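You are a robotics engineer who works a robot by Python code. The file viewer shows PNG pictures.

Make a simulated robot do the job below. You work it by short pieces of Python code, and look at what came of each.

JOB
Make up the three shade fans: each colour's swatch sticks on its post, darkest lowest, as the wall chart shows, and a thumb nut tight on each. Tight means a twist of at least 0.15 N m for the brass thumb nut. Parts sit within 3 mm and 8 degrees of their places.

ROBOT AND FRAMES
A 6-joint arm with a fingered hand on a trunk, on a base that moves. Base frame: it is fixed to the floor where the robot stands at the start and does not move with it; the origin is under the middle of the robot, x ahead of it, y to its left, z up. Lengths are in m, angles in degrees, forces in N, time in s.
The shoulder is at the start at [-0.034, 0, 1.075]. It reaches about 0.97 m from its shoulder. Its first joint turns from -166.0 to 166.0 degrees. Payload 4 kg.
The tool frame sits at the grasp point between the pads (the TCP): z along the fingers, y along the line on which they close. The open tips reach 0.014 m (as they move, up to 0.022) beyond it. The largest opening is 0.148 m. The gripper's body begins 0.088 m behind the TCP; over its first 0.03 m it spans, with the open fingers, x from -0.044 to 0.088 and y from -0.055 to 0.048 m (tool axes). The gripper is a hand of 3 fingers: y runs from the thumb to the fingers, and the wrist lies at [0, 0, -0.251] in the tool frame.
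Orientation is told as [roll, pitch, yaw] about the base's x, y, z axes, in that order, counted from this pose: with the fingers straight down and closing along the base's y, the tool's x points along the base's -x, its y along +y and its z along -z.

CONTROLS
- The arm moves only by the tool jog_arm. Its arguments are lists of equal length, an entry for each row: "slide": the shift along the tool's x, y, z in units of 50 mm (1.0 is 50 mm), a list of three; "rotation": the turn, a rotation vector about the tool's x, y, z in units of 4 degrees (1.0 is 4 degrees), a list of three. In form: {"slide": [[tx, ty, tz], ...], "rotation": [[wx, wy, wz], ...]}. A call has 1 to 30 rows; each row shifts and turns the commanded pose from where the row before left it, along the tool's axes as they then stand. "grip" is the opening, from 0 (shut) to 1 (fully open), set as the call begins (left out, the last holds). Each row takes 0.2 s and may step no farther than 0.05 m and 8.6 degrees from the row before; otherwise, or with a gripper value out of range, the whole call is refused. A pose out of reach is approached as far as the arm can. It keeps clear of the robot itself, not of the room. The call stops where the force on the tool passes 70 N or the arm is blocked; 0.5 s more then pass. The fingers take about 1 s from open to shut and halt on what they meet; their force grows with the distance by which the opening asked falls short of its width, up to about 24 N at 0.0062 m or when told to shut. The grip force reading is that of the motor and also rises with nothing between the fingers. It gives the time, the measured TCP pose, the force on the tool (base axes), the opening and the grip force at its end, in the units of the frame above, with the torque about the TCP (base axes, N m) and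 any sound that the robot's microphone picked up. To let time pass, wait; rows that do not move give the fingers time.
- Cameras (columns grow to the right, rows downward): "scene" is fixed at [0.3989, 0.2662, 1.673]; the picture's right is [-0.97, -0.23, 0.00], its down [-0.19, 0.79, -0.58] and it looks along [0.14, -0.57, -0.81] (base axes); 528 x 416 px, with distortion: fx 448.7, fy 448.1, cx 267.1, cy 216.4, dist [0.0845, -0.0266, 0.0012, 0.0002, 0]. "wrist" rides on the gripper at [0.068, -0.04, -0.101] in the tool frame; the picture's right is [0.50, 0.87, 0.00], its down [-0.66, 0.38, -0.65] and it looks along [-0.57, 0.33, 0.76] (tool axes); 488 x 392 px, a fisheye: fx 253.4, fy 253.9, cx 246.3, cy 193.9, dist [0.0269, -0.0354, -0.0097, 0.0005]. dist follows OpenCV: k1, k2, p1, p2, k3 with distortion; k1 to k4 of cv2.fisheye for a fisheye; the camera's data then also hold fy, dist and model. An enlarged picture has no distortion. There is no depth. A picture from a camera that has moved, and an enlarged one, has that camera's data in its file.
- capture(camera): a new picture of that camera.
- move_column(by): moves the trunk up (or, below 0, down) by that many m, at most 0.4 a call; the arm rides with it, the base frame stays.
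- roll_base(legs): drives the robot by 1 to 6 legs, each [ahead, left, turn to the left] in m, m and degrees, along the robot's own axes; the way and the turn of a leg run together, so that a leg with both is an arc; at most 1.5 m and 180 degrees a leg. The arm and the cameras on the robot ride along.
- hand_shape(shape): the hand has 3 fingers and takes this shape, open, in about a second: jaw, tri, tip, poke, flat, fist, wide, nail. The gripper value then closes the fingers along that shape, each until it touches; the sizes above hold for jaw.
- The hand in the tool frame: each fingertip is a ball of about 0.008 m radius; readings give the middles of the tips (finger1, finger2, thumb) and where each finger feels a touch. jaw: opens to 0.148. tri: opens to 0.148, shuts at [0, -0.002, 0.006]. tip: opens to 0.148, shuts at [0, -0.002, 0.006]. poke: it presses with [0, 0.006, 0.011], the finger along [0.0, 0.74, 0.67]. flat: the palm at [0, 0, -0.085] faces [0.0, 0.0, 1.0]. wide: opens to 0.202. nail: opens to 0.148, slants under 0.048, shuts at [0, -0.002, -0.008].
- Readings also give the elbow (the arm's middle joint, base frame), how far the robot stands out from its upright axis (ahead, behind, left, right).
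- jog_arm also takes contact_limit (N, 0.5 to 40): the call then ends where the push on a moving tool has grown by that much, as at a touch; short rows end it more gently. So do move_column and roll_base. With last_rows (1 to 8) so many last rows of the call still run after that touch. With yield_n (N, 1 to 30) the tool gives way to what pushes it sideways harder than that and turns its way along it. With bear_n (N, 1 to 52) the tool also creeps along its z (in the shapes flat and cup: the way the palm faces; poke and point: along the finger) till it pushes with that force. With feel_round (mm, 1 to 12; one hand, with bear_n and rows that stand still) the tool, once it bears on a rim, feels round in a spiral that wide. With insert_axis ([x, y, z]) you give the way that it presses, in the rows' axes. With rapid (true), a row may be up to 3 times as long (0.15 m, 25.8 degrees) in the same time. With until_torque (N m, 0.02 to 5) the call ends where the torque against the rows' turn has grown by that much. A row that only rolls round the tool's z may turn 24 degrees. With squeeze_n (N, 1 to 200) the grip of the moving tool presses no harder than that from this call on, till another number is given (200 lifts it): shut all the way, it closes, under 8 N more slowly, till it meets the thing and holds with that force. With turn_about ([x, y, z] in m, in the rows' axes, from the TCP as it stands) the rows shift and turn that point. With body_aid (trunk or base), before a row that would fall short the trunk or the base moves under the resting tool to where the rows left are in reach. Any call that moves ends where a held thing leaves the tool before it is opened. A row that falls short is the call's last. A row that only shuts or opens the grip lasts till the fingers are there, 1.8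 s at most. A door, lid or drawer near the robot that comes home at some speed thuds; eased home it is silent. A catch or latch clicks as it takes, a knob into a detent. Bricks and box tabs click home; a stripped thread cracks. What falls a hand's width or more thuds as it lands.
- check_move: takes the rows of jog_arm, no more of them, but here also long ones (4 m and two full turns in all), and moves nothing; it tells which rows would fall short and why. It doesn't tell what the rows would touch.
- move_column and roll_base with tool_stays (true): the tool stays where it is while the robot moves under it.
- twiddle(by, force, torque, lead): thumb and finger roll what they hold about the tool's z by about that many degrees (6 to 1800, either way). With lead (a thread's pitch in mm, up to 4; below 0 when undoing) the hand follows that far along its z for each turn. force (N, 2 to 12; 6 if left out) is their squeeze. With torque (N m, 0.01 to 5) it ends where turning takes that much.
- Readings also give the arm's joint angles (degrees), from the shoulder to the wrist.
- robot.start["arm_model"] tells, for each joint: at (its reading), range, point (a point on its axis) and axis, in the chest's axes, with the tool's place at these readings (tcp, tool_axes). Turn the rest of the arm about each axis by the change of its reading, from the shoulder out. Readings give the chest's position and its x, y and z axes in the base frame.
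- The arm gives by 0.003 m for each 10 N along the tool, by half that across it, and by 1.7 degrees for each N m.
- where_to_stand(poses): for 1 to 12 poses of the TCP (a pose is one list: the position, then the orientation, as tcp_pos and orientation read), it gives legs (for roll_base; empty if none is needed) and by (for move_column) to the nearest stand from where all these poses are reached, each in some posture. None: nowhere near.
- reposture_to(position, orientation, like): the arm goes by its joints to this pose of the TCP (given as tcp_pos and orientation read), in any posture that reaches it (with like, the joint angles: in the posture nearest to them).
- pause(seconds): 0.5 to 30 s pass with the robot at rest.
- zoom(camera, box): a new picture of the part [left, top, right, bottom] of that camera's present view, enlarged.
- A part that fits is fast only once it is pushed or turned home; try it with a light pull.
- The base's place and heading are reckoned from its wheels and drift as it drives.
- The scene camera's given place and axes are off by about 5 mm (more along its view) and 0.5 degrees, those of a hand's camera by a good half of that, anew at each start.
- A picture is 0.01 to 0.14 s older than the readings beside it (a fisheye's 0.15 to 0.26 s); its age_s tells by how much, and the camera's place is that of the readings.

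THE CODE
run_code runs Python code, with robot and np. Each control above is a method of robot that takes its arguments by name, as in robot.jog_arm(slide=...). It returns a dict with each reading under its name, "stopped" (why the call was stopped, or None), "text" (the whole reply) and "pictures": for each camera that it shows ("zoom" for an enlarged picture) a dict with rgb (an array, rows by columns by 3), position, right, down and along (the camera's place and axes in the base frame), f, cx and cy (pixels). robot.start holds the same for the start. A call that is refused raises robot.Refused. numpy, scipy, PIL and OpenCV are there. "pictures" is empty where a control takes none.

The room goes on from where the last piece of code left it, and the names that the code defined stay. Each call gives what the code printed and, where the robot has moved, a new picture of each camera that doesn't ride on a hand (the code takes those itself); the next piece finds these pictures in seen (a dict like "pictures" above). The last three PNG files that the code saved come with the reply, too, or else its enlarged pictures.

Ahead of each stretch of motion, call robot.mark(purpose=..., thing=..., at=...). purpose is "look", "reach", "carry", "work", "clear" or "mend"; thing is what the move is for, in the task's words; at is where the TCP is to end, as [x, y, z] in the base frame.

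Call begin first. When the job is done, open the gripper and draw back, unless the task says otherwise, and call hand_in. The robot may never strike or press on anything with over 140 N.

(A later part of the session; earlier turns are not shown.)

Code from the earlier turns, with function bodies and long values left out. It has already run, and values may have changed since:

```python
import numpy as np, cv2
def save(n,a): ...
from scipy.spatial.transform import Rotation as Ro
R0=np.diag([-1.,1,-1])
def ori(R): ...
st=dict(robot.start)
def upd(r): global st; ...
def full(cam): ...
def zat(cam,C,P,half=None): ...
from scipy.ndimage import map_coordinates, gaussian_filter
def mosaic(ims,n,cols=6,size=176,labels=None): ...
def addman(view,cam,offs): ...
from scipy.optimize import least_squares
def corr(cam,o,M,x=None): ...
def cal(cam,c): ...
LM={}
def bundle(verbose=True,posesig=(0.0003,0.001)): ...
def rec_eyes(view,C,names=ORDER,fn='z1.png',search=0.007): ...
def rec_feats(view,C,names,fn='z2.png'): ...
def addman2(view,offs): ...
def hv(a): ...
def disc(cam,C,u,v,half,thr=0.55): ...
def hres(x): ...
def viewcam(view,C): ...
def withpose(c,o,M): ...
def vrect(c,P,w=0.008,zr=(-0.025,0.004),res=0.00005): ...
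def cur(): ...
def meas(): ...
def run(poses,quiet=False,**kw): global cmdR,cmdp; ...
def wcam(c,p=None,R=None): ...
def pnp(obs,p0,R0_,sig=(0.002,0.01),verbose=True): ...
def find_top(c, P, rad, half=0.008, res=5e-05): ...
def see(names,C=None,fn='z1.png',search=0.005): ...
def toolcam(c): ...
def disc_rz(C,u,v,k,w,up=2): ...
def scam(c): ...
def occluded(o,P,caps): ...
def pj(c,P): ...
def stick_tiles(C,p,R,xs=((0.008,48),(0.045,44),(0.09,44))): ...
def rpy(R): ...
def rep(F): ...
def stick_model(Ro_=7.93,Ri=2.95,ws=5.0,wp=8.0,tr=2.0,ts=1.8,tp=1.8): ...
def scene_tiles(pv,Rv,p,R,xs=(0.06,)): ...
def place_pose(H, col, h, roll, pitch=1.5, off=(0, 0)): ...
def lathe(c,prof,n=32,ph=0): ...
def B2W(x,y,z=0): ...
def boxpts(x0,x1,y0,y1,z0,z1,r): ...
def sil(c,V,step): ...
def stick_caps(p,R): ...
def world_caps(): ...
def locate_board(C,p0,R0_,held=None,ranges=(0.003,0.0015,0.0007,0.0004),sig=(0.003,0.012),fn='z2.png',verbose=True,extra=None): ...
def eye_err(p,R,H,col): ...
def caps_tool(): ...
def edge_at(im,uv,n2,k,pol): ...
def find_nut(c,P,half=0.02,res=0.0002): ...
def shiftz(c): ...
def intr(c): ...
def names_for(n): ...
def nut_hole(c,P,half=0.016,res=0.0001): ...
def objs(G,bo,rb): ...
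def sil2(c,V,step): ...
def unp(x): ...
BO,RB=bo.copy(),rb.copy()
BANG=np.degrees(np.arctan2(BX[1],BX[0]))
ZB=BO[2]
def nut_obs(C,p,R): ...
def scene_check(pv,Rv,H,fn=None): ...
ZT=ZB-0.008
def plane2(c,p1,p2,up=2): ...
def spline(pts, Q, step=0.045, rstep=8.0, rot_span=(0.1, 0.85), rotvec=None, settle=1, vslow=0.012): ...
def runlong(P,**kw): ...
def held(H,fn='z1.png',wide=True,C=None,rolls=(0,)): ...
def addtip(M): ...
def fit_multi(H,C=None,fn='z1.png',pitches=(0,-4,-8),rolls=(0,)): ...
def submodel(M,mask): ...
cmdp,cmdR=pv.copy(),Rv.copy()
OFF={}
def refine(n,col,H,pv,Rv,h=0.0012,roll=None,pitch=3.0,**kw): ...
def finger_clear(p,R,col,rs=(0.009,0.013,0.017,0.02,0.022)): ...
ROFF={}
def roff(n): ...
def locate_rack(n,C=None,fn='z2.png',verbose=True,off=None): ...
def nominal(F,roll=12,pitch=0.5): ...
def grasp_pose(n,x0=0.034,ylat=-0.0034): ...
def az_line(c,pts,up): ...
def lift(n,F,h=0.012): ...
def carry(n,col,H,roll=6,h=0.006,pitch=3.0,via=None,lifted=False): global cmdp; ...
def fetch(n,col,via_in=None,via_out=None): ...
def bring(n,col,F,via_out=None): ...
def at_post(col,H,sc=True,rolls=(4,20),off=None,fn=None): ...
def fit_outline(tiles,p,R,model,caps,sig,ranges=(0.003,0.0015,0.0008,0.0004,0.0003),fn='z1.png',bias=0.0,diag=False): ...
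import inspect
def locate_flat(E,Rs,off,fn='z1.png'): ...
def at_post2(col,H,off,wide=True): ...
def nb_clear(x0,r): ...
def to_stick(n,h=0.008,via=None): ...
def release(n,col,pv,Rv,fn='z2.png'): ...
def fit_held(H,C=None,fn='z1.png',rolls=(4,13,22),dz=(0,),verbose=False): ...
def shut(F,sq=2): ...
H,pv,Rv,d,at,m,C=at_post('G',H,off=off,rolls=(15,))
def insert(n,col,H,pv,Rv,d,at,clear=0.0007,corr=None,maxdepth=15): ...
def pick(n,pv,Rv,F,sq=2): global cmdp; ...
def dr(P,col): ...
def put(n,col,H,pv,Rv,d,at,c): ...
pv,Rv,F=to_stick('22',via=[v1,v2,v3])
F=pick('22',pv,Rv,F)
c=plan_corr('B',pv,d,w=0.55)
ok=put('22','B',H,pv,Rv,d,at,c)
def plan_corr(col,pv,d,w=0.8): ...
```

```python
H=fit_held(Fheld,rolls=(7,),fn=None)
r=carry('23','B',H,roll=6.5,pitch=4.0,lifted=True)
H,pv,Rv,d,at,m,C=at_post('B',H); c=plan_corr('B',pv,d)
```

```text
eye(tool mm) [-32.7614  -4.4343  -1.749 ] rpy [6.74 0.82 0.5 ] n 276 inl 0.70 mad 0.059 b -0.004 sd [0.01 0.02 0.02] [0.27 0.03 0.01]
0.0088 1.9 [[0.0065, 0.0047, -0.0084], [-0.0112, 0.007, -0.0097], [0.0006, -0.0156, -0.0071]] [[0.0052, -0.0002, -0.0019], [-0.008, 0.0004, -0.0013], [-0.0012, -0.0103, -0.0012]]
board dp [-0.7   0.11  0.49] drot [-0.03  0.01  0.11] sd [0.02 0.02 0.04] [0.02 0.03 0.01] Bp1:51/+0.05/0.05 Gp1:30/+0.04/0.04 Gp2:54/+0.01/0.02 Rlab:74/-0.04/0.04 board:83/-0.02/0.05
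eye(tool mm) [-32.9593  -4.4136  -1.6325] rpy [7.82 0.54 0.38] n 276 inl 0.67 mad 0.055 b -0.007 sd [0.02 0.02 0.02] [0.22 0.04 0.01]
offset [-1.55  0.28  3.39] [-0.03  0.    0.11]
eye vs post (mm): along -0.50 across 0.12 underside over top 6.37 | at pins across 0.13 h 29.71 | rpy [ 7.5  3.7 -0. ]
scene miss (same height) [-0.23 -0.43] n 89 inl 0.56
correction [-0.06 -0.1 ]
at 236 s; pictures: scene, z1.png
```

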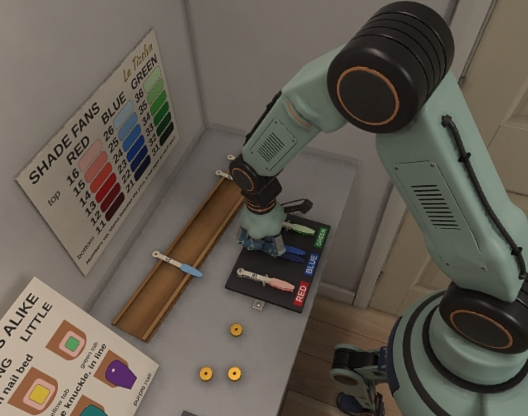

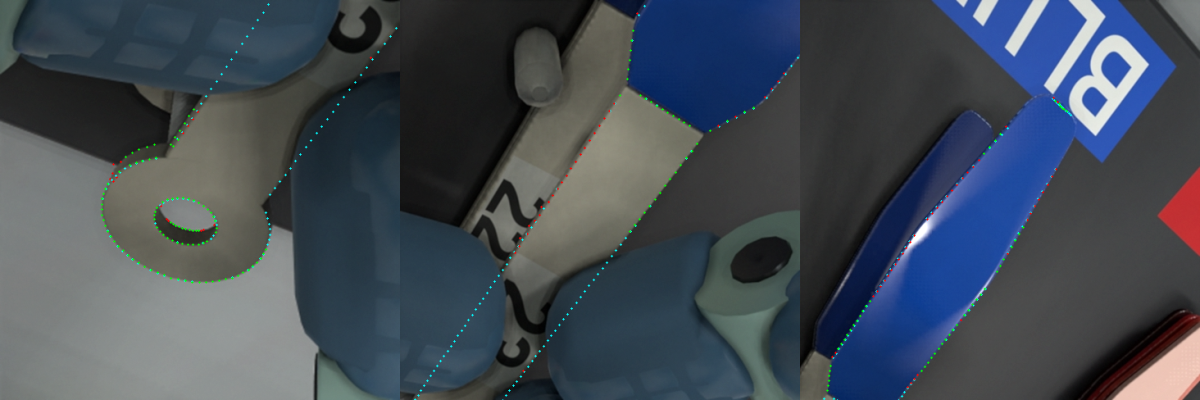

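```python
ok=put('23','B',H,pv,Rv,d,at,np.array([0.15,-0.05])); print(ok)
```

```text
hend -10.2 turn [ 0.  0. -0.] None [0.4, 0.0, -0.3]
[[0.0058, -0.0022, -0.0021], [-0.0078, -0.0001, -0.0013], [-0.0012, -0.0095, 0.0006]]
board dp [ 0.64  0.02 -0.26] drot [-0.04  0.    0.09] sd [0.01 0.01 0.03] [0.02 0.03 0.01] Bp1:54/+0.05/0.05 Bp2:22/+0.01/0.02 Bpost:3/-0.02/0.02 Gp1:36/+0.02/0.02 Gp2:54/+0.02/0.03 Rlab:72/-0.01/0.02 board:75/+0.00/0.03
eye(tool mm) [-32.7968  -4.5208  -1.8559] rpy [8.33 0.71 0.44] n 267 inl 0.68 mad 0.050 b -0.003 sd [0.01 0.01 0.02] [0.22 0.03 0.01]
offset [-0.9   0.3   3.13] [-0.04 -0.    0.09]
eye vs post (mm): along 0.13 across 0.06 underside over top -10.22 | at pins across 0.03 h 13.27 | rpy [8.  3.9 0. ]
('23', array([-1.57,  0.08,  3.39]), array([ 0.15, -0.05,  0.  ]), array([-0.94,  0.18,  3.13])) clear 0.91
gap 0.0254 [0.2, -0.4, -0.2] None []
placed: eye top [ 0.28 -0.24  5.87] want 6 rpy [-0.3 -0.1  0.1] n 346 inl 0.76
True
at 239 s; pictures: scene, z1.png, z3.png
```

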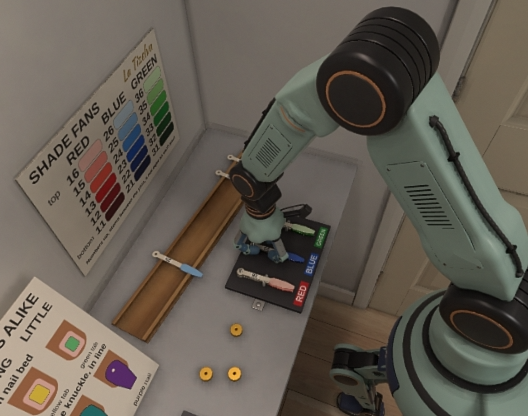

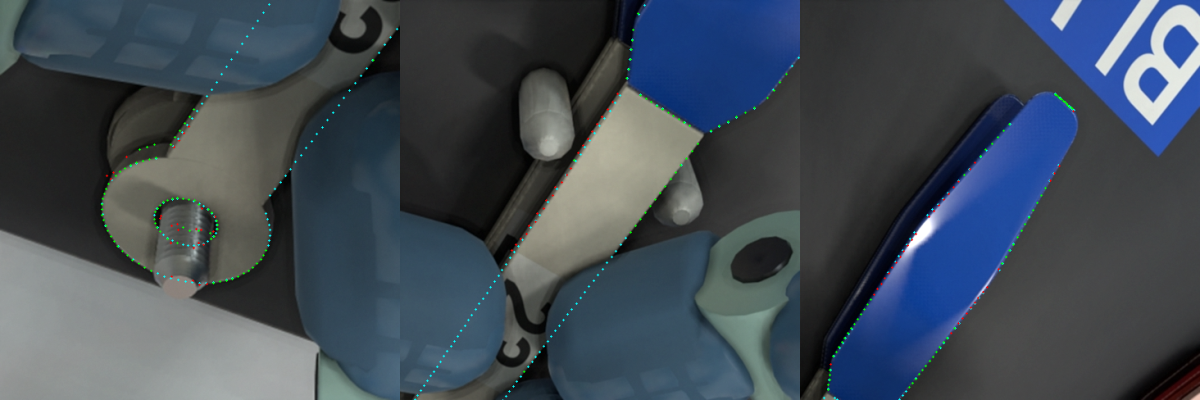

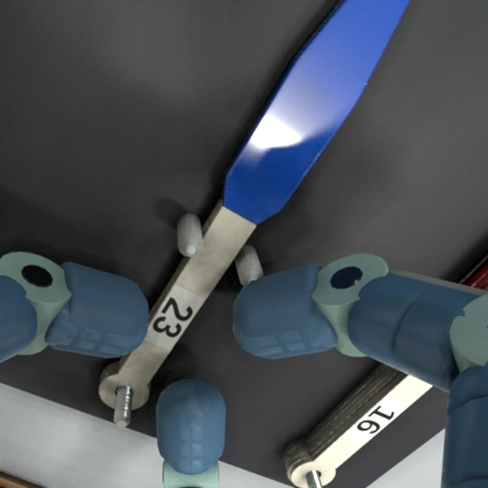

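```python
def bring(n,col,F,via_out=None):
    globals()['Fheld']=F
    if F['touch']<2: print('only',F['touch'],'touches'); return None
    if F['touch']==2:
        H=lift(n,F)
        if H['inl']<0.6 or H['n']<200 or None in st['touch']: print('CHECK GRIP'); return None
        ro=rpy(H['R'])[0]; r=carry(n,col,H,roll=min(6.5,ro*0.8),pitch=3.2,via=via_out,lifted=True)
    else: H=nominal(F,11,0); r=carry(n,col,H,roll=5.5,via=via_out)
    if r is None: return None
    out=at_post(col,H); globals().update(zip(('H','pv','Rv','d','at','m','C'),out)); globals()['c']=plan_corr(col,out[1],out[3]); return out
for k in ROFF: ROFF[k][2]=0.0026
out=fetch('24','B')
```

```text
eye(tool mm) [-29.6732  -3.9331   5.6962] rpy [0.03 0.46 0.14] n 382 inl 0.83 mad 0.023 b -0.002 sd [0.01 0.01 0.02] [0.13 0.03 0.02]
offset [0.24 2.96 1.85] [ 0.17  0.24 -0.14]
touch: stopped in row 8: th [0.1, -0.1, 0.9] None
eye(tool mm) [-28.4839  -2.9959  -2.2644] rpy [-0.    0.61  0.15] n 391 inl 0.85 mad 0.028 b -0.003 sd [0.01 0.01 0.02] [0.12 0.03 0.02]
above rail -0.77 offset [1.21 1.58 1.49]
gap 0.0099 1.5 [[0.0074, 0.0052, -0.0064], [-0.013, 0.0066, -0.0084], [0.0003, -0.0158, -0.008]] [[0.0067, -0.0009, -0.0007], None, [0.0006, -0.0108, -0.0019]]
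eye(tool mm) [-29.9458  -4.319   -1.7067] rpy [0.23 0.57 0.8 ] n 315 inl 0.79 mad 0.029 b -0.001 sd [0.01 0.01 0.02] [0.16 0.03 0.02]
None 0.0098 [[0.0073, 0.0054, -0.0081], [-0.0109, 0.0069, -0.0086], [0.0003, -0.0152, -0.0082]] [[0.0052, -0.0012, -0.0026], [-0.0085, -0.0003, -0.0007], [0.0009, -0.0099, -0.001]]
eye(tool mm) [-30.71    -4.4486  -1.9782] rpy [8.94 0.8  0.88] n 274 inl 0.73 mad 0.038 b -0.003 sd [0.01 0.02 0.02] [0.26 0.03 0.01]
0.0098 1.8 [[0.0073, 0.0054, -0.0081], [-0.0109, 0.0069, -0.0086], [0.0003, -0.0152, -0.0082]] [[0.0057, -0.0014, -0.0022], [-0.0095, 0.0002, -0.0015], [0.0019, -0.0105, 0.0001]]
board dp [-0.41 -0.15  0.25] drot [-0.08  0.09  0.23] sd [0.02 0.02 0.04] [0.02 0.03 0.01] Bp1:52/+0.06/0.06 Gp1:28/+0.04/0.04 Gp2:54/+0.01/0.01 Rlab:74/-0.03/0.03 board:79/-0.02/0.04
eye(tool mm) [-30.8732  -4.5771  -2.2603] rpy [10.49  0.32  0.69] n 273 inl 0.80 mad 0.040 b -0.009 sd [0.01 0.01 0.02] [0.23 0.03 0.01]
offset [-1.26  0.02  3.15] [-0.09  0.08  0.22]
eye vs post (mm): along -0.18 across -0.17 underside over top 6.50 | at pins across -0.22 h 28.93 | rpy [7.9 2.8 0.1]
scene miss (same height) [-0.13  0.01] n 92 inl 0.61
correction [-0.12  0.01]
at 250 s; pictures: scene, z2.png, z1.png
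```

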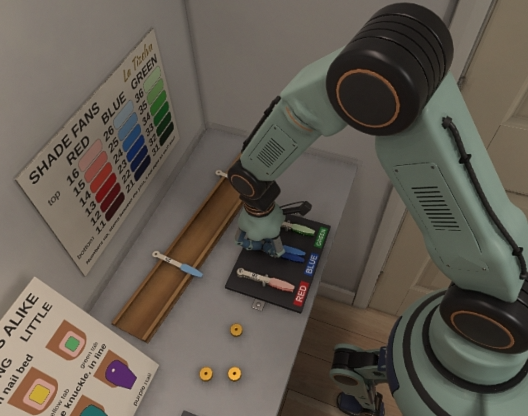

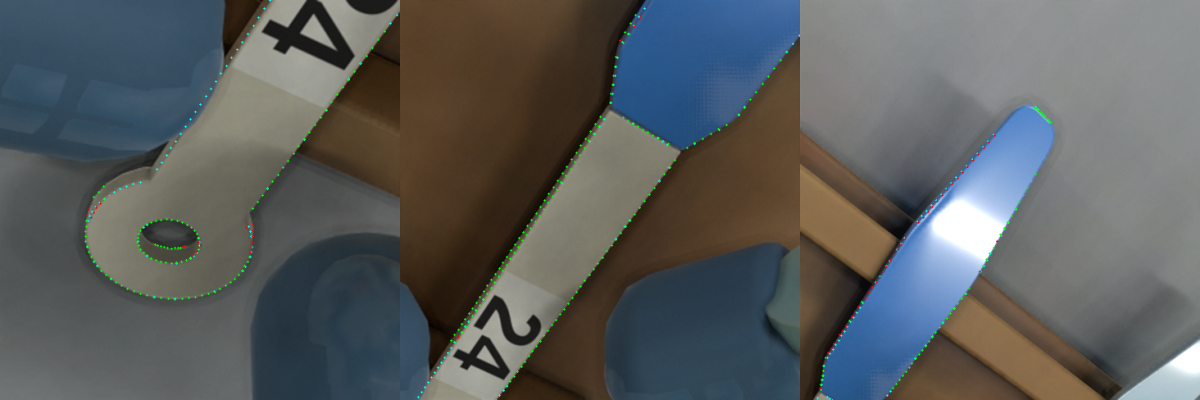

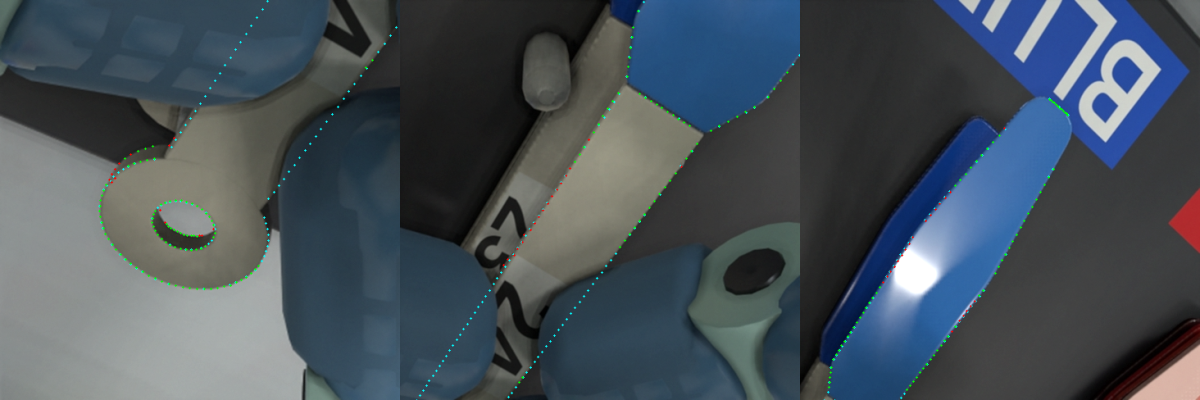

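```python
ok=put('24','B',H,pv,Rv,d,at,c); print(ok)
if ok: out=fetch('25','B')
```

```text
hend -10.8 turn [ 0.  0. -0.] None [1.2, 0.3, 0.0]
[[0.0049, -0.0014, -0.0032], None, [-0.0017, -0.0092, -0.0008]]
board dp [-0.01 -0.11 -0.59] drot [-0.11  0.13  0.21] sd [0.01 0.01 0.03] [0.02 0.03 0.01] Bp1:47/+0.05/0.05 Bp2:31/-0.00/0.01 Bpost:12/+0.04/0.04 Gp1:33/+0.03/0.04 Gp2:53/+0.01/0.01 Rlab:70/-0.01/0.02 board:73/-0.05/0.06
eye(tool mm) [-30.9475  -4.1433  -5.486 ] rpy [18.29 -4.41  0.29] n 265 inl 0.88 mad 0.032 b -0.003 sd [0.02 0.01 0.02] [0.27 0.03 0.01]
offset [-1.26 -0.08  2.56] [-0.12  0.11  0.21]
eye vs post (mm): along -0.00 across 0.44 underside over top -8.18 | at pins across 0.58 h 9.64 | rpy [15.7 -1.9 -0.1]
('24', array([-1.25, -0.14,  3.15]), array([-0.12,  0.01,  0.  ]), array([-1.24, -0.25,  2.56])) clear 0.08
NOT RELEASED
False
at 253 s; pictures: scene, z1.png
```

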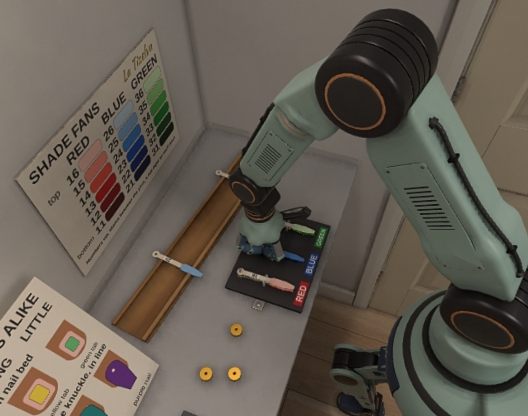

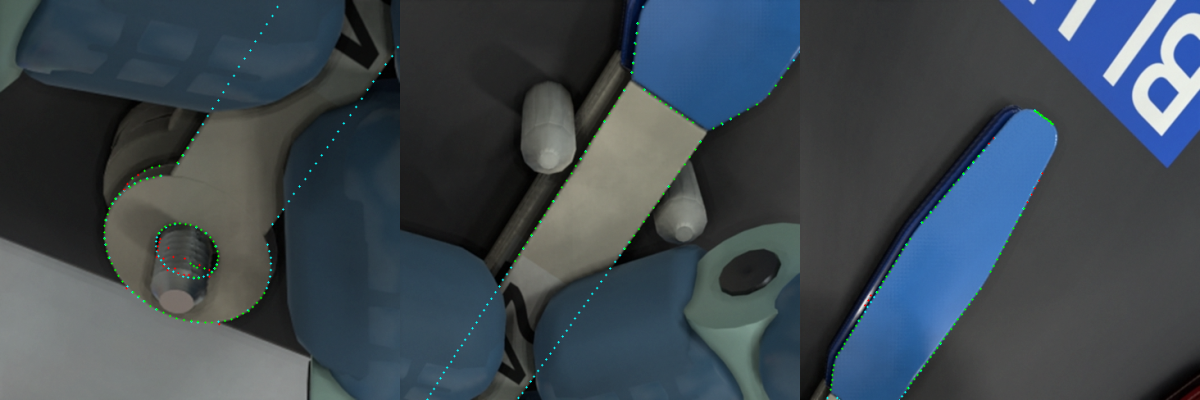

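```python
e=release('24','B',pv,Rv,fn='z3.png')
```

```text
gap 0.0251 [0.0, 0.1, -0.4] None []
placed: eye top [-0.08 -0.38  7.95] want 8 rpy [-0.2 -0.2 -0.3] n 340 inl 0.74
at 254 s; pictures: scene, z3.png
```

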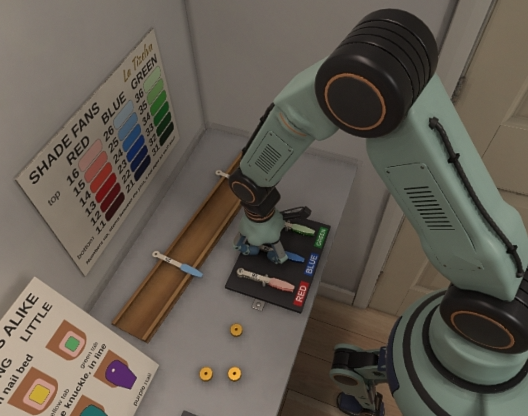

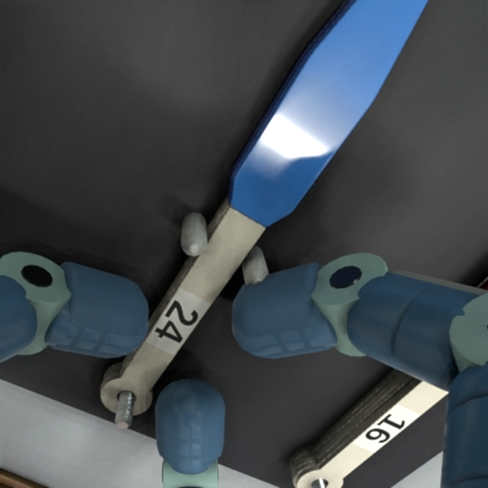

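```python
import textwrap
src=inspect.getsource(insert).replace('min(e[0],8.0)','min(e[0],5.0)').replace('np.clip(e[1],2.5,4.0)','np.clip(e[1],2.0,3.5)'); exec(src,globals())
src=inspect.getsource(bring).replace('roll=min(6.5,ro*0.8),pitch=3.2','roll=min(3.5,ro*0.4),pitch=2.7').replace('roll=5.5','roll=3.5'); exec(src,globals())
OFF['B']=np.array([-0.95,0.1,2.7])/1000
out=fetch('25','B')
```

```text
eye(tool mm) [-28.7643  -2.8724   6.2947] rpy [ 0.21  0.84 -0.03] n 382 inl 0.84 mad 0.024 b -0.001 sd [0.01 0.01 0.02] [0.14 0.03 0.02]
offset [-1.74  2.58  2.26] [-0.01 -0.14  0.03]
touch: stopped in row 8: th [-0.3, -0.9, 0.6] [None, [-0.0125, 0.0122, 0.0003], None]
eye(tool mm) [-29.762   -3.713   -2.3643] rpy [ 0.19  0.91 -0.02] n 377 inl 0.85 mad 0.031 b -0.004 sd [0.01 0.01 0.02] [0.13 0.03 0.02]
above rail -1.05 offset [-2.25  3.11  1.61]
gap 0.0091 2.0 [[0.0054, 0.006, -0.0068], [-0.0117, 0.0077, -0.0081], [-0.0001, -0.0155, -0.0079]] [[0.0056, -0.0001, -0.0011], [-0.0085, 0.0, -0.0014], [0.0018, -0.0097, -0.0008]]
eye(tool mm) [-31.0877  -4.2822  -1.4019] rpy [0.87 0.49 0.94] n 303 inl 0.82 mad 0.025 b 0.005 sd [0.04 0.02 0.04] [0.16 0.06 0.03]
0.0078 1.9 [[0.0059, 0.0067, -0.0083], [-0.0101, 0.0062, -0.0094], [-0.0001, -0.0155, -0.0079]] [[0.005, -0.0005, -0.0019], [-0.0102, 0.0001, -0.0034], [0.0023, -0.0094, 0.0]]
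board dp [-1.24 -0.22  0.14] drot [-0.15  0.13  0.34] sd [0.03 0.02 0.04] [0.03 0.04 0.01] Bp1:52/+0.01/0.02 Bp2:10/-0.04/0.06 Gp1:26/+0.03/0.03 Gp2:54/+0.02/0.02 Rlab:69/-0.02/0.03 board:75/-0.03/0.06
eye(tool mm) [-31.247   -4.3511  -3.6886] rpy [12.57 -2.32  0.37] n 272 inl 0.91 mad 0.033 b -0.008 sd [0.02 0.01 0.02] [0.23 0.03 0.01]
offset [-2.19 -0.12  2.84] [-0.17  0.11  0.34]
eye vs post (mm): along -1.07 across 0.22 underside over top 7.93 | at pins across 0.34 h 28.33 | rpy [ 4.9  0.7 -0.1]
scene miss (same height) [-0.07  0.01] n 100 inl 0.61
correction [ 0.11 -0.52]
at 263 s; pictures: scene, z2.png, z1.png
```

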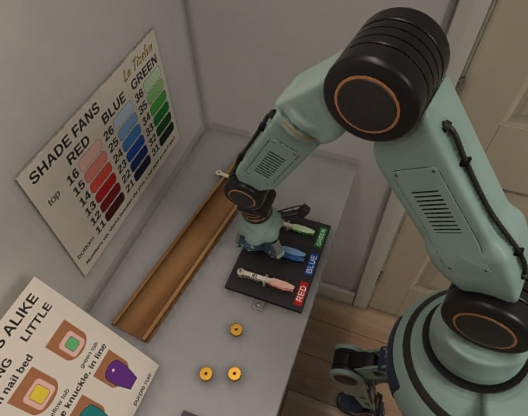

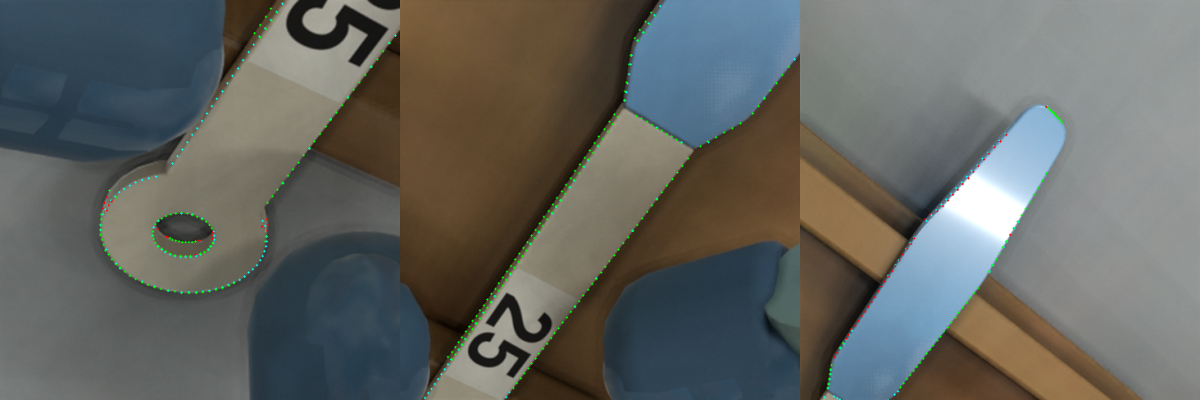

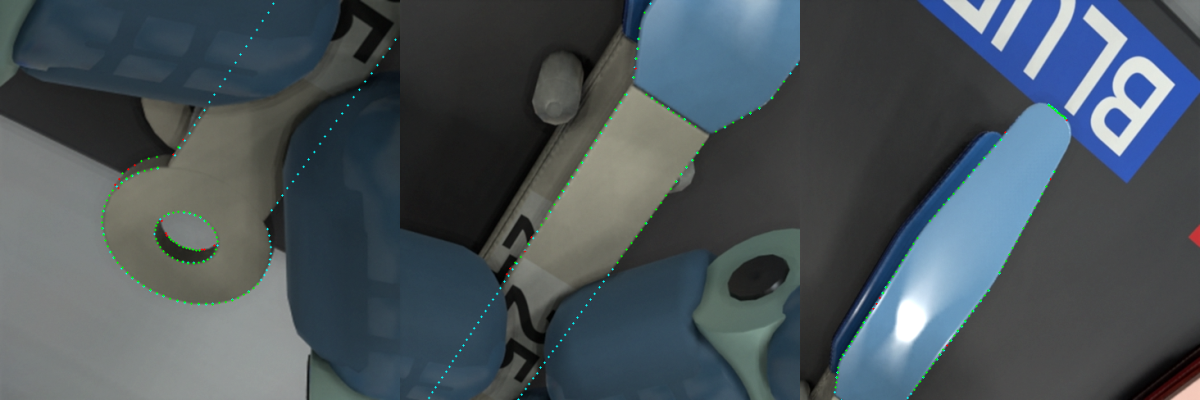

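```python
ok=put('25','B',H,pv,Rv,d,at,c); print(ok)
if ok:
    for k in ROFF: ROFF[k][2]=0.0017
    out=fetch('26','B')
```

```text
hend -9.4 turn [ 0.2  1.3 -0. ] None [-0.6, 0.1, 0.7]
[[0.0044, -0.0008, -0.0031], [-0.0089, -0.0002, -0.0046], [0.0027, -0.0101, 0.0005]]
board dp [ 0.51  0.76 -0.01] drot [-0.04 -0.25 -0.09] sd [0.02 0.01 0.03] [0.02 0.04 0.01] Bp1:51/+0.00/0.02 Bp2:26/-0.03/0.04 Gp1:30/+0.02/0.03 Gp2:53/+0.03/0.03 Rlab:71/-0.04/0.05 board:71/-0.03/0.04
eye(tool mm) [-31.2489  -4.4689  -3.9359] rpy [14.76 -2.63  0.39] n 258 inl 0.85 mad 0.034 b -0.005 sd [0.02 0.01 0.02] [0.23 0.04 0.01]
offset [-1.67  0.65  2.83] [-0.   -0.25 -0.09]
eye vs post (mm): along -0.56 across 0.24 underside over top -8.96 | at pins across 0.71 h 12.04 | rpy [ 7.2  1.3 -0.5]
('25', array([-2.15, -0.4 ,  2.84]), array([ 0.11, -0.52,  0.  ]), array([-1.74,  0.43,  2.83])) clear 0.91
gap 0.026 [-0.3, -0.1, 0.8] None []
placed: eye top [-0.37  0.01 10.  ] want 10 rpy [-0.3 -0.3 -0.3] n 342 inl 0.69
True
eye(tool mm) [-28.9096  -2.993    7.399 ] rpy [0.04 0.86 0.04] n 400 inl 0.81 mad 0.024 b -0.002 sd [0.01 0.01 0.02] [0.13 0.03 0.02]
offset [-0.39  1.95  2.46] [ 0.16 -0.16 -0.03]
touch: stopped in row 8: th [0.4, 1.1, 1.3] None
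eye(tool mm) [-28.4323  -4.2638  -2.0833] rpy [-0.14  0.96 -0.  ] n 420 inl 0.83 mad 0.029 b -0.002 sd [0.01 0.01 0.02] [0.13 0.03 0.02]
above rail -0.75 offset [0.61 2.58 2.11]
gap 0.0096 1.3 [[0.0068, 0.0046, -0.0074], [-0.0113, 0.0061, -0.0071], [-0.0006, -0.0164, -0.0071]] [[0.0059, -0.0011, -0.0025], [-0.0093, -0.0003, -0.0004], [0.0021, -0.0115, -0.0012]]
eye(tool mm) [-29.6741  -4.7716  -1.5101] rpy [0.17 0.95 0.77] n 309 inl 0.79 mad 0.025 b 0.001 sd [0.01 0.01 0.02] [0.16 0.03 0.02]
0.0082 2.5 [[0.0057, 0.0055, -0.0083], [-0.0092, 0.0046, -0.0094], [0.0006, -0.0152, -0.0067]] [[0.0049, -0.0013, -0.0032], None, [0.0032, -0.0116, -0.0002]]
board dp [-0.43  0.52 -1.64] drot [-0.17  0.01  0.19] sd [0.02 0.02 0.04] [0.02 0.04 0.01] Bp1:53/+0.01/0.02 Bp2:8/-0.05/0.05 Gp1:25/+0.01/0.03 Gp2:53/+0.03/0.03 Rlab:70/-0.02/0.02 board:74/-0.04/0.05
eye(tool mm) [-29.9427  -5.0419  -3.7827] rpy [12.68 -2.49  0.47] n 257 inl 0.91 mad 0.032 b -0.005 sd [0.03 0.02 0.03] [0.26 0.05 0.01]
offset [-1.38  0.62  1.06] [-0.17 -0.02  0.18]
eye vs post (mm): along -0.26 across 0.78 underside over top 6.33 | at pins across 0.77 h 26.47 | rpy [5.  0.4 0. ]
scene miss (same height) [-0.03 -0.03] n 108 inl 0.59
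correction [-0.13 -0.41]
at 277 s; pictures: scene, z3.png, z2.png, z1.png
```

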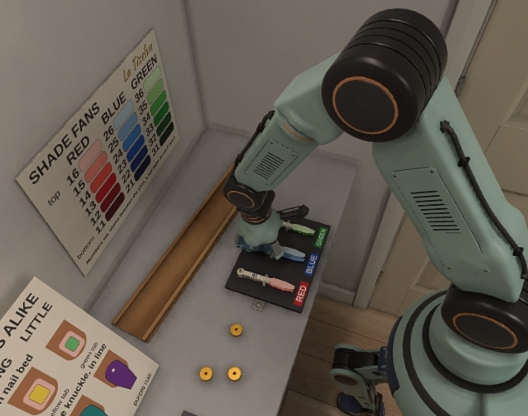

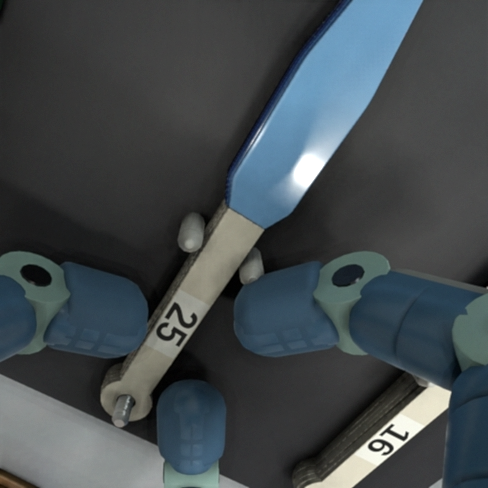

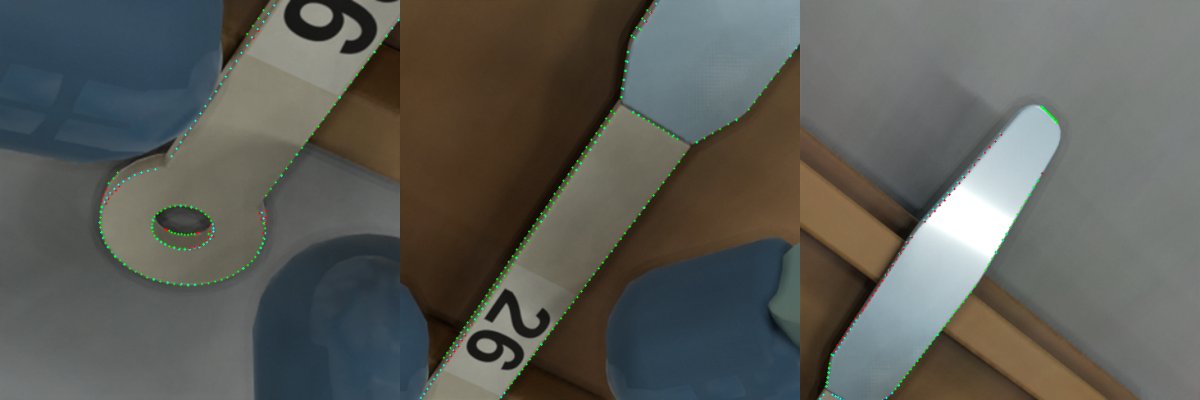

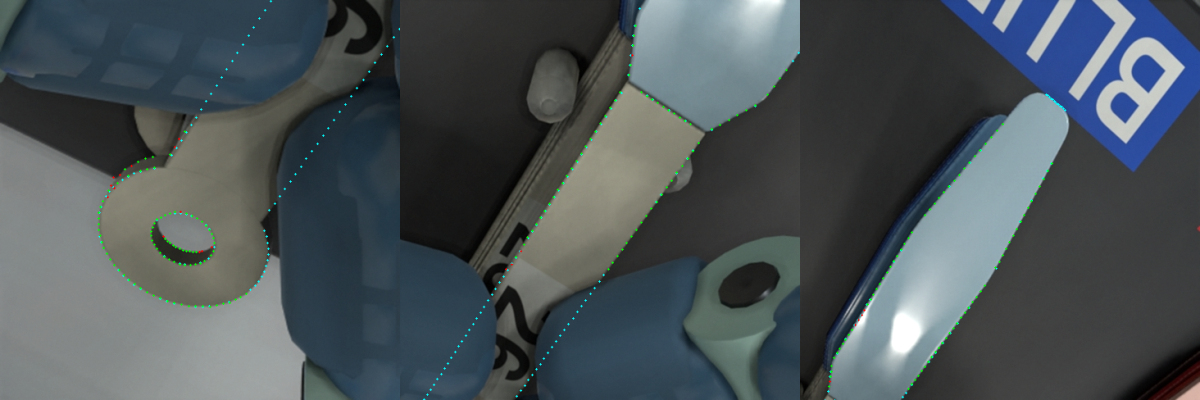

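```python
ok=put('26','B',H,pv,Rv,d,at,np.array([0.25,-0.6])); print(ok)
```

```text
hend -7.8 turn [ 0.2  1.5 -0. ] None [-0.2, -0.3, -0.5]
[[0.0051, -0.0013, -0.0023], None, [0.0029, -0.0116, 0.0002]]
board dp [-0.15  0.03  1.45] drot [-0.32 -0.36  0.17] sd [0.02 0.01 0.03] [0.02 0.04 0.01] Bp1:51/-0.00/0.03 Bp2:26/-0.06/0.06 Gp1:30/+0.01/0.01 Gp2:53/+0.03/0.04 Rlab:70/-0.03/0.04 board:71/-0.02/0.04
eye(tool mm) [-29.9543  -5.0493  -3.7647] rpy [12.91 -2.55  0.46] n 258 inl 0.84 mad 0.042 b -0.003 sd [0.02 0.01 0.02] [0.26 0.04 0.01]
offset [-1.53  0.65  2.5 ] [-0.27 -0.4   0.15]
eye vs post (mm): along -0.16 across 0.17 underside over top -6.16 | at pins across 0.19 h 15.06 | rpy [ 5.1  1.6 -0. ]
('26', array([-1.45,  0.44,  1.06]), array([ 0.25, -0.6 ,  0.  ]), array([-1.6 ,  0.45,  2.5 ])) clear 3.45
gap 0.0262 [0.2, 0.3, 0.2] None []
placed: eye top [-0.37 -0.52 11.73] want 12 rpy [-0.4 -0.2 -0.6] n 331 inl 0.74
True
at 280 s; pictures: scene, z1.png, z3.png
```

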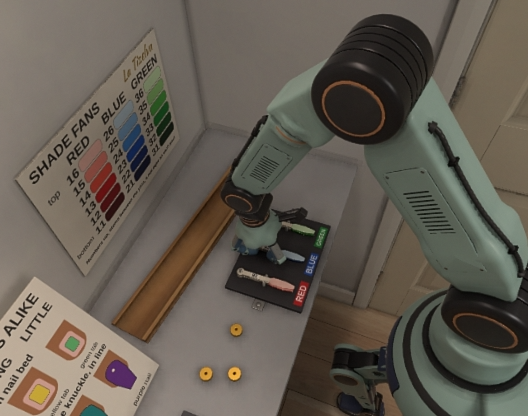

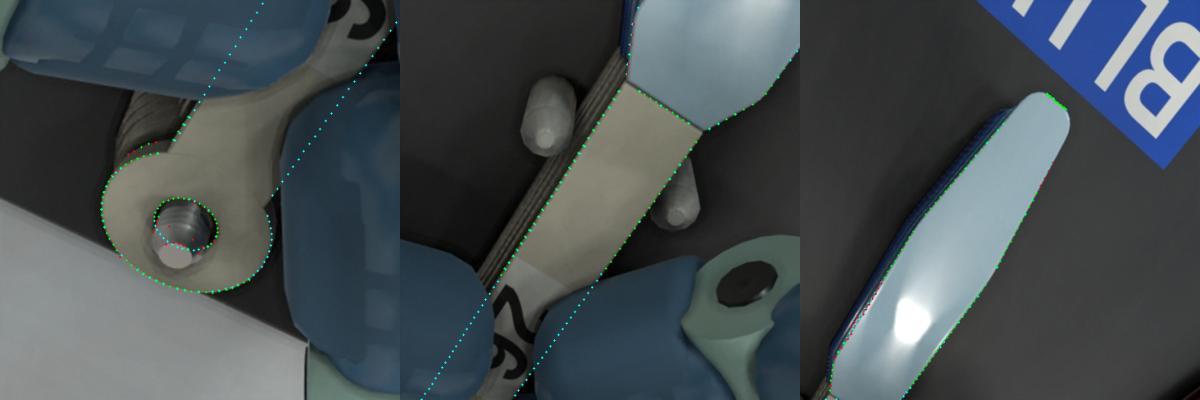

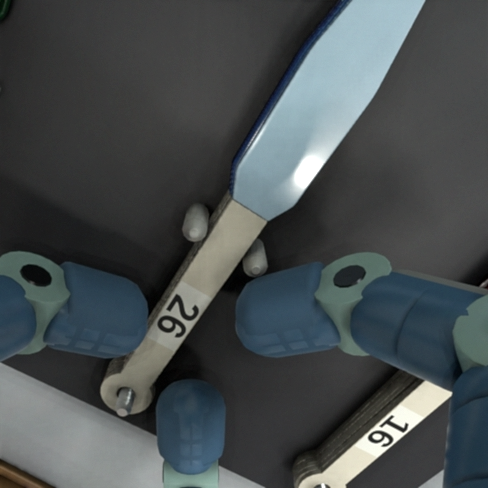

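```python
YN=BANG-30.0; RN=Ro.from_euler('z',YN,degrees=True).as_matrix()@R0
print(LM['n1'],LM['n2'],LM['n3'],ZT,ori(RN))
NOFF=np.array([-1.3,0.8,2.5])/1000
gv=np.r_[LM['n1'][:2],ZT+0.017]; g=gv-NOFF; D=g-cmdp
m1=cmdp+D*0.005; m1[2]=cmdp[2]+0.013; m2=cmdp+D*0.35; m2[2]=0.850; m3=cmdp+D*0.95; m3[2]=g[2]+0.013
P=spline([m1,m2,m3,g],RN,step=0.04,vslow=0.011,settle=0,rot_span=(0.15,0.85)); print(len(P),[((p+NOFF-[0,0,ZB])*1000).round(0).tolist() for p,R in P])
robot.mark(purpose='reach',thing='thumb nut',at=gv.tolist())
r=run(P,grip=0.035/0.148,quiet=True); print(r['stopped']); r=upd(robot.pause(seconds=0.5)); print(r['text'])
C=full('wrist'); save('z2.png',np.clip(C['rgb']*1.3,0,255))
c_=zat('wrist',wcam(C,cmdp+NOFF,cmdR),LM['n1']-[0,0,0.005],half=42); save('z1.png',cv2.resize(np.clip(c_['rgb']*1.4,0,255).astype(np.uint8),None,fx=1.6,fy=1.6,interpolation=cv2.INTER_CUBIC))
```

```text
[ 0.5458 -0.0543  0.8116] [0.579  0.0402 0.8116] [0.5267 0.0288 0.8116] 0.8009400921209715 [  0.       0.     -37.3995]
9 [[530.0, -243.0, 22.0], [531.0, -230.0, 35.0], [534.0, -198.0, 42.0], [537.0, -160.0, 43.0], [540.0, -121.0, 39.0], [543.0, -90.0, 32.0], [545.0, -67.0, 24.0], [546.0, -57.0, 14.0], [546.0, -54.0, 9.0]]
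None
time: 282.8
tcp_pos: [0.5426, -0.0536, 0.8188]
orientation: [0.0, -0.1, -36.4]
force: [-0.1, 0.6, 0.2]
mean force: [-0.15, -0.33, -0.4]
ft_torque: [0.02, 0.03, 0.0]
finger_gap: 0.0338
gripper_force: 0.1
shape: nail
fingertips: [[0.0227, 0.0127, -0.0077], [-0.022, 0.0121, -0.0088], [-0.0003, -0.0256, -0.0084]]
joint angles: [-4.8, 21.6, 0.0, 126.6, -2.0, 22.2, -46.8]
elbow: [0.3769, -0.0717, 1.3751]
trunk travel left (down, up): [-0.228, 0.089]
robot x, y, heading: [0.186, -0.0873, 0.1]
stands out: [0.433, 0.302, 0.353, 0.26]
chest position: [0.1222, -0.0879, 1.0801]
chest axes: [[0.9859, 0.0041, -0.1673], [-0.0041, 1.0, 0.0], [0.1673, 0.0007, 0.9859]]
at 283 s; pictures: scene, z2.png, z1.png
```

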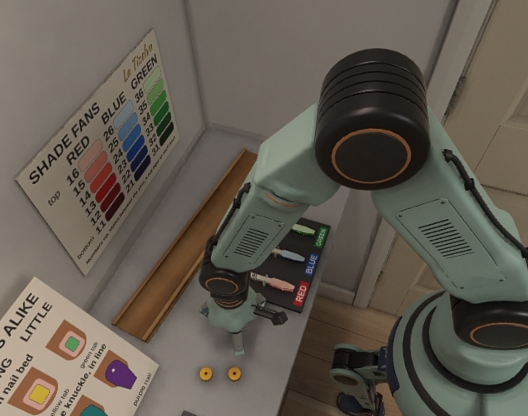

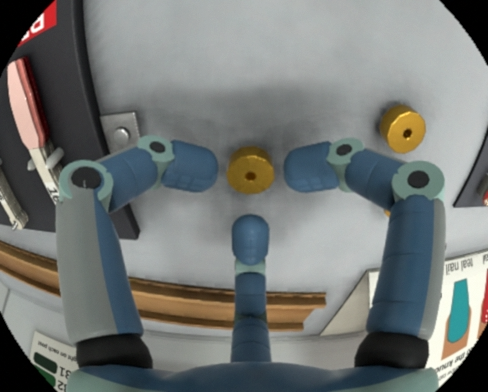

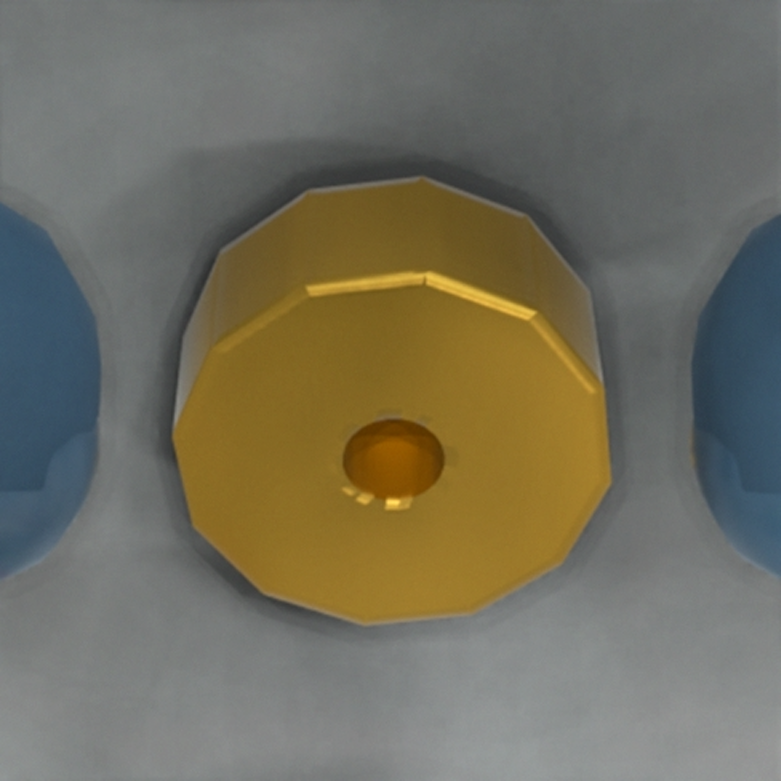

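```python
NR,NH,NHOLE=0.012,0.011,0.00275
def nutV(Rr,Hh,bev=0.0002):
    t=np.arange(12)*np.pi/6
    return np.vstack([np.c_[r*np.cos(t),r*np.sin(t),np.full(12,z)] for r,z in ((Rr-bev,0),(Rr,-bev),(Rr,-Hh+bev),(Rr-bev,-Hh))])
def fit_nut(tiles,p,R,caps,sig,ranges=(0.003,0.0015,0.0007,0.0004),fn='z1.png',dims=False,hole=True):
    # p: centre of the top face, R: nut axes (z up out of the top), in the tiles' frame
    p0,R0_=p.copy(),R.copy(); x=np.zeros(9); x[6:]=NR,NH,NHOLE
    pre=[gaussian_filter(c['rgb'].astype(np.float32),(1.3,1.3,0)) for c in tiles]
    pose=lambda x:(p0+x[:3],R0_@Ro.from_rotvec([x[3],x[4],0]).as_matrix()@Ro.from_rotvec([0,0,x[5]]).as_matrix())
    for rg in ranges:
        p,R=pose(x); A=[]
        for ti,(c,im) in enumerate(zip(tiles,pre)):
            o=c['position']; gold=im[...,0]-im[...,2]; Hh,W=gold.shape
            P,N=sil(c,p+nutV(x[6],x[7])@R.T,0.0006); uv,dep=pj(c,P); L=(P-p)@R
            ok=(uv[:,0]>10)&(uv[:,0]<W-10)&(uv[:,1]>10)&(uv[:,1]<Hh-10)
            if caps: ok&=~occluded(o,P,caps)
            for i in np.nonzero(ok)[0]:
                k=max(3,rg*c['f']/dep[i]); ss=np.arange(-k-1,k+1.5,0.5); q=uv[i]+ss[:,None]*N[i]
                pr=map_coordinates(gold,[q[:,1],q[:,0]],order=1,mode='nearest'); gm=-np.gradient(pr)*2; j=1+int(np.argmax(gm[1:-1]))
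                if gm[j]<3 or gm[j]<gm[j-1] or gm[j]<gm[j+1] or pr[-1]<-14: continue
                den=gm[j-1]-2*gm[j]+gm[j+1]; s=ss[j]+(0.25*(gm[j-1]-gm[j+1])/den if den<0 else 0)
                A.append((ti,0,L[i,0]/x[6],L[i,1]/x[6],L[i,2]/x[7],*(uv[i]+s*N[i]),*N[i],dep[i]/c['f']))
            if hole and rg<0.002:
                t=np.linspace(0,2*np.pi,36,endpoint=False); Lh=np.c_[np.cos(t),np.sin(t),0*t]; P=p+x[8]*Lh@R.T; uv,dep=pj(c,P)
                tg=pj(c,P+1e-4*np.c_[-Lh[:,1],Lh[:,0],0*t]@R.T)[0]-uv; N=np.c_[tg[:,1],-tg[:,0]]; N/=np.linalg.norm(N,axis=1)[:,None]; N*=np.sign(((uv-uv.mean(0))*N).sum(1))[:,None]
                for i in np.nonzero(~occluded(o,P,caps) if caps else np.ones(36,bool))[0]:
                    k=max(3,min(rg,0.0008)*c['f']/dep[i]); ss=np.arange(-k-1,k+1.5,0.5); q=uv[i]+ss[:,None]*N[i]
                    pr=map_coordinates(im[...,1],[q[:,1],q[:,0]],order=1,mode='nearest'); gm=np.gradient(pr)*2; j=1+int(np.argmax(gm[1:-1]))
                    if gm[j]<2 or gm[j]<gm[j-1] or gm[j]<gm[j+1]: continue
                    den=gm[j-1]-2*gm[j]+gm[j+1]; s=ss[j]+(0.25*(gm[j-1]-gm[j+1])/den if den<0 else 0)
                    A.append((ti,1,*Lh[i],*(uv[i]+s*N[i]),*N[i],dep[i]/c['f']))
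        if len(A)<10: return dict(p=p,R=R,n=0,inl=0,mad=9,sd=np.ones(9),dims=x[6:])
        A=np.array(A); ti=A[:,0].astype(int); ish=A[:,1]>0
        def f(x,raw=False):
            p,R=pose(x); L=A[:,2:5]*np.where(ish[:,None],x[8],np.array([x[6],x[6],x[7]])); P=p+L@R.T; e=np.zeros(len(A))
            for t,c in enumerate(tiles):
                m=ti==t
                if m.any(): e[m]=((pj(c,P[m])[0]-A[m,5:7])*A[m,7:9]).sum(1)
            e*=A[:,9]
            if raw: return e
            u=e/max(rg/6,0.00005); u=np.sign(u)*np.sqrt(np.log1p(u*u))
            return np.r_[u,x[:6]/sig,(x[6:]-[NR,NH,NHOLE])/np.array([1e-7,1e-3 if dims else 1e-7,1e-4])]
        s=least_squares(f,x,x_scale=np.r_[[1e-3]*3,[1e-2]*3,[1e-4]*3]); x=s.x
    p,R=pose(x); e=f(x,True); sd=np.sqrt(np.diag(np.linalg.inv(s.jac.T@s.jac)))
    if fn:
        ims=[]
        for t,c in enumerate(tiles):
            vis=np.clip(c['rgb']*1.3,0,255).astype(np.uint8)
            for u,v in pj(c,p+nutV(x[6],x[7])[:12]@R.T)[0]: cv2.circle(vis,(int(round(u)),int(round(v))),2,(0,255,255),-1)
            for a,ee in zip(A[ti==t],e[ti==t]): cv2.circle(vis,(int(round(a[5])),int(round(a[6]))),1,(0,255,0) if abs(ee)<1e-4 else (255,0,0),-1)
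            ims.append(vis)
        mosaic(ims,fn,cols=min(3,len(ims)),size=488)
    return dict(p=p,R=R,n=len(e),inl=float(np.mean(np.abs(e)<1e-4)),mad=float(np.median(np.abs(e))*1000),sd=sd,dims=x[6:])
NUP=np.diag([1.,-1,-1])
def nrep(F):
    a=-F['R'][:,2]; print('nut top (tool mm)',(F['p']*1000).round(2),'axis tilt x,y',np.degrees(a[:2]).round(2),'phase %.1f'%(np.degrees(np.arctan2(F['R'][1,0],F['R'][0,0]))%30),'n',F['n'],'inl %.2f mad %.3f'%(F['inl'],F['mad']),'sd',(F['sd'][:3]*1000).round(2),np.degrees(F['sd'][3:6]).round(2),'dims',(F['dims']*1000).round(2))
def see_nut(p,Rup=None,tilt=0.05,fn='z1.png',dims=False,C=None,dp=0.003):
    C=full('wrist') if C is None else C; Rup=NUP if Rup is None else Rup
    T=[toolcam(zat('wrist',toolcam(C),p-Rup[:,2]*0.005,half=40))]; caps=[(a,b,r-0.0015) for a,b,r in caps_tool()]; sig=np.r_[[dp]*3,tilt,tilt,0.5]
    res=[fit_nut(T,p,Rup@Ro.from_euler('z',a,degrees=True).as_matrix(),caps,sig,fn=None,dims=dims) for a in (0,10,20)]
    b=max(res,key=lambda F:F['n']*F['inl']); a=np.degrees(np.arctan2(*(Rup.T@b['R'][:,0])[[1,0]]))
    F=fit_nut(T,b['p'],Rup@Ro.from_euler('z',a,degrees=True).as_matrix(),caps,sig,ranges=(0.001,0.0006,0.0004,0.0003),fn=fn,dims=dims); nrep(F); return F
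p=cmdR.T@(LM['n1']-cmdp-NOFF); print(p*1000)
Fn=see_nut(p,tilt=0.05,dims=True,fn=None)
Fn=see_nut(p,tilt=0.003,dims=True)
pvn=LM['n1']-cmdR@Fn['p']; print('hand',pvn,'offset',((pvn-cmdp)*1000).round(2))
pv2,Rv2=locate_board(C,cmdp+NOFF,cmdR,None,ranges=(0.004,0.002,0.001,0.0006),fn=None,extra=nut_obs(C,cmdp+NOFF,cmdR)); print(((pv2-cmdp)*1000).round(2),ori(Rv2)-ori(cmdR),'nut by board',(Rv2.T@(LM['n1']-pv2)*1000).round(2))
```

```text
[ 0.     -0.      6.3383]
nut top (tool mm) [ 2.19 -1.12  2.06] axis tilt x,y [-0.17  0.44] phase 7.0 n 175 inl 0.90 mad 0.020 sd [0.05 0.04 0.08] [0.13 0.13 0.2 ] dims [12.    9.3   2.74]
nut top (tool mm) [ 2.21 -1.12  2.02] axis tilt x,y [-0.11  0.25] phase 7.0 n 176 inl 0.89 mad 0.019 sd [0.05 0.03 0.07] [0.1  0.11 0.19] dims [12.    9.29  2.75]
hand [ 0.5483 -0.0547  0.8136] offset [ 1.14  0.35 -1.82]
board dp [-0.75 -0.12  0.25] drot [-0.26 -0.07  0.43] sd [0.04 0.05 0.07] [0.04 0.06 0.02] Rlab:58/-0.04/0.04 Rp1:16/+0.03/0.03 Rp2:56/+0.06/0.06 board:53/-0.03/0.04
[-2.05  0.68  2.75] [-0.1637 -0.2071  0.4309] nut by board [-0.5   0.57  6.59]
at 283 s; pictures: z1.png
```

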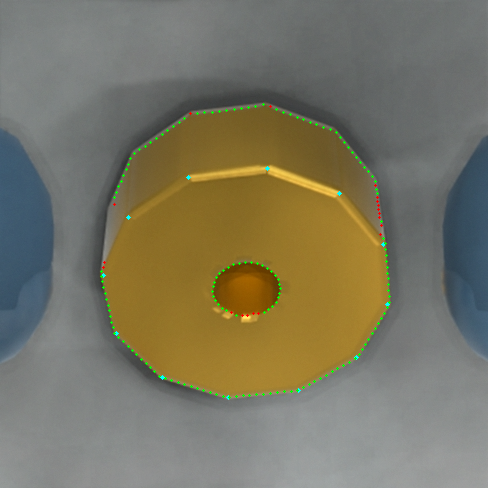

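```python
src=inspect.getsource(fit_nut).replace('np.array([1e-7,1e-3 if dims else 1e-7,1e-4])','np.array([1e-3 if dims==2 else 1e-7,1e-3 if dims else 1e-7,1e-4 if not dims else 5e-4])'); exec(src,globals())
CS=scam(full('scene')); Cw=wcam(C,pv2,Rv2); NR,NH,NHOLE=0.0125,0.010,0.00285
for n in ('n3','n2'):
    T=[scam(zat('scene',CS,LM[n]-[0,0,0.004],half=12))]
    if n=='n3': T.append(wcam(zat('wrist',Cw,LM[n]-[0,0,0.005],half=40),pv2,Rv2))
    res=[fit_nut(T,LM[n]-[0,0,0.0007],Ro.from_euler('z',a,degrees=True).as_matrix(),None,np.r_[0.002,0.002,0.002 if n=='n3' else 0.0001,0.001,0.001,0.5],fn=None,dims=2,ranges=(0.003,0.0015,0.0008,0.0006)) for a in (0,10,20)]
    b=max(res,key=lambda F:F['n']*F['inl']); b=fit_nut(T,b['p'],b['R'],None,np.r_[0.002,0.002,0.002 if n=='n3' else 0.0001,0.001,0.001,0.5],fn='z1.png' if n=='n3' else 'z2.png',dims=2,ranges=(0.001,0.0007))
    print(n,b['p'],'top over table',(b['p'][2]-ZT)*1000,(b['dims']*1000).round(2),b['n'],b['inl'],b['mad'],(b['sd'][[2,6,7]]*1000).round(2))
```

```text
n3 [0.5267 0.0288 0.8117] top over table 10.713697170439907 [12.45  9.91  2.88] 383 0.7545691906005222 0.05008910991545212 [0.03 0.01 0.06]
n2 [0.5793 0.0399 0.8109] top over table 9.961860874143081 [12.44 10.29  2.92] 189 0.8253968253968254 0.025107899583637072 [0.1  0.02 0.15]
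at 283 s; pictures: z1.png, z2.png
```

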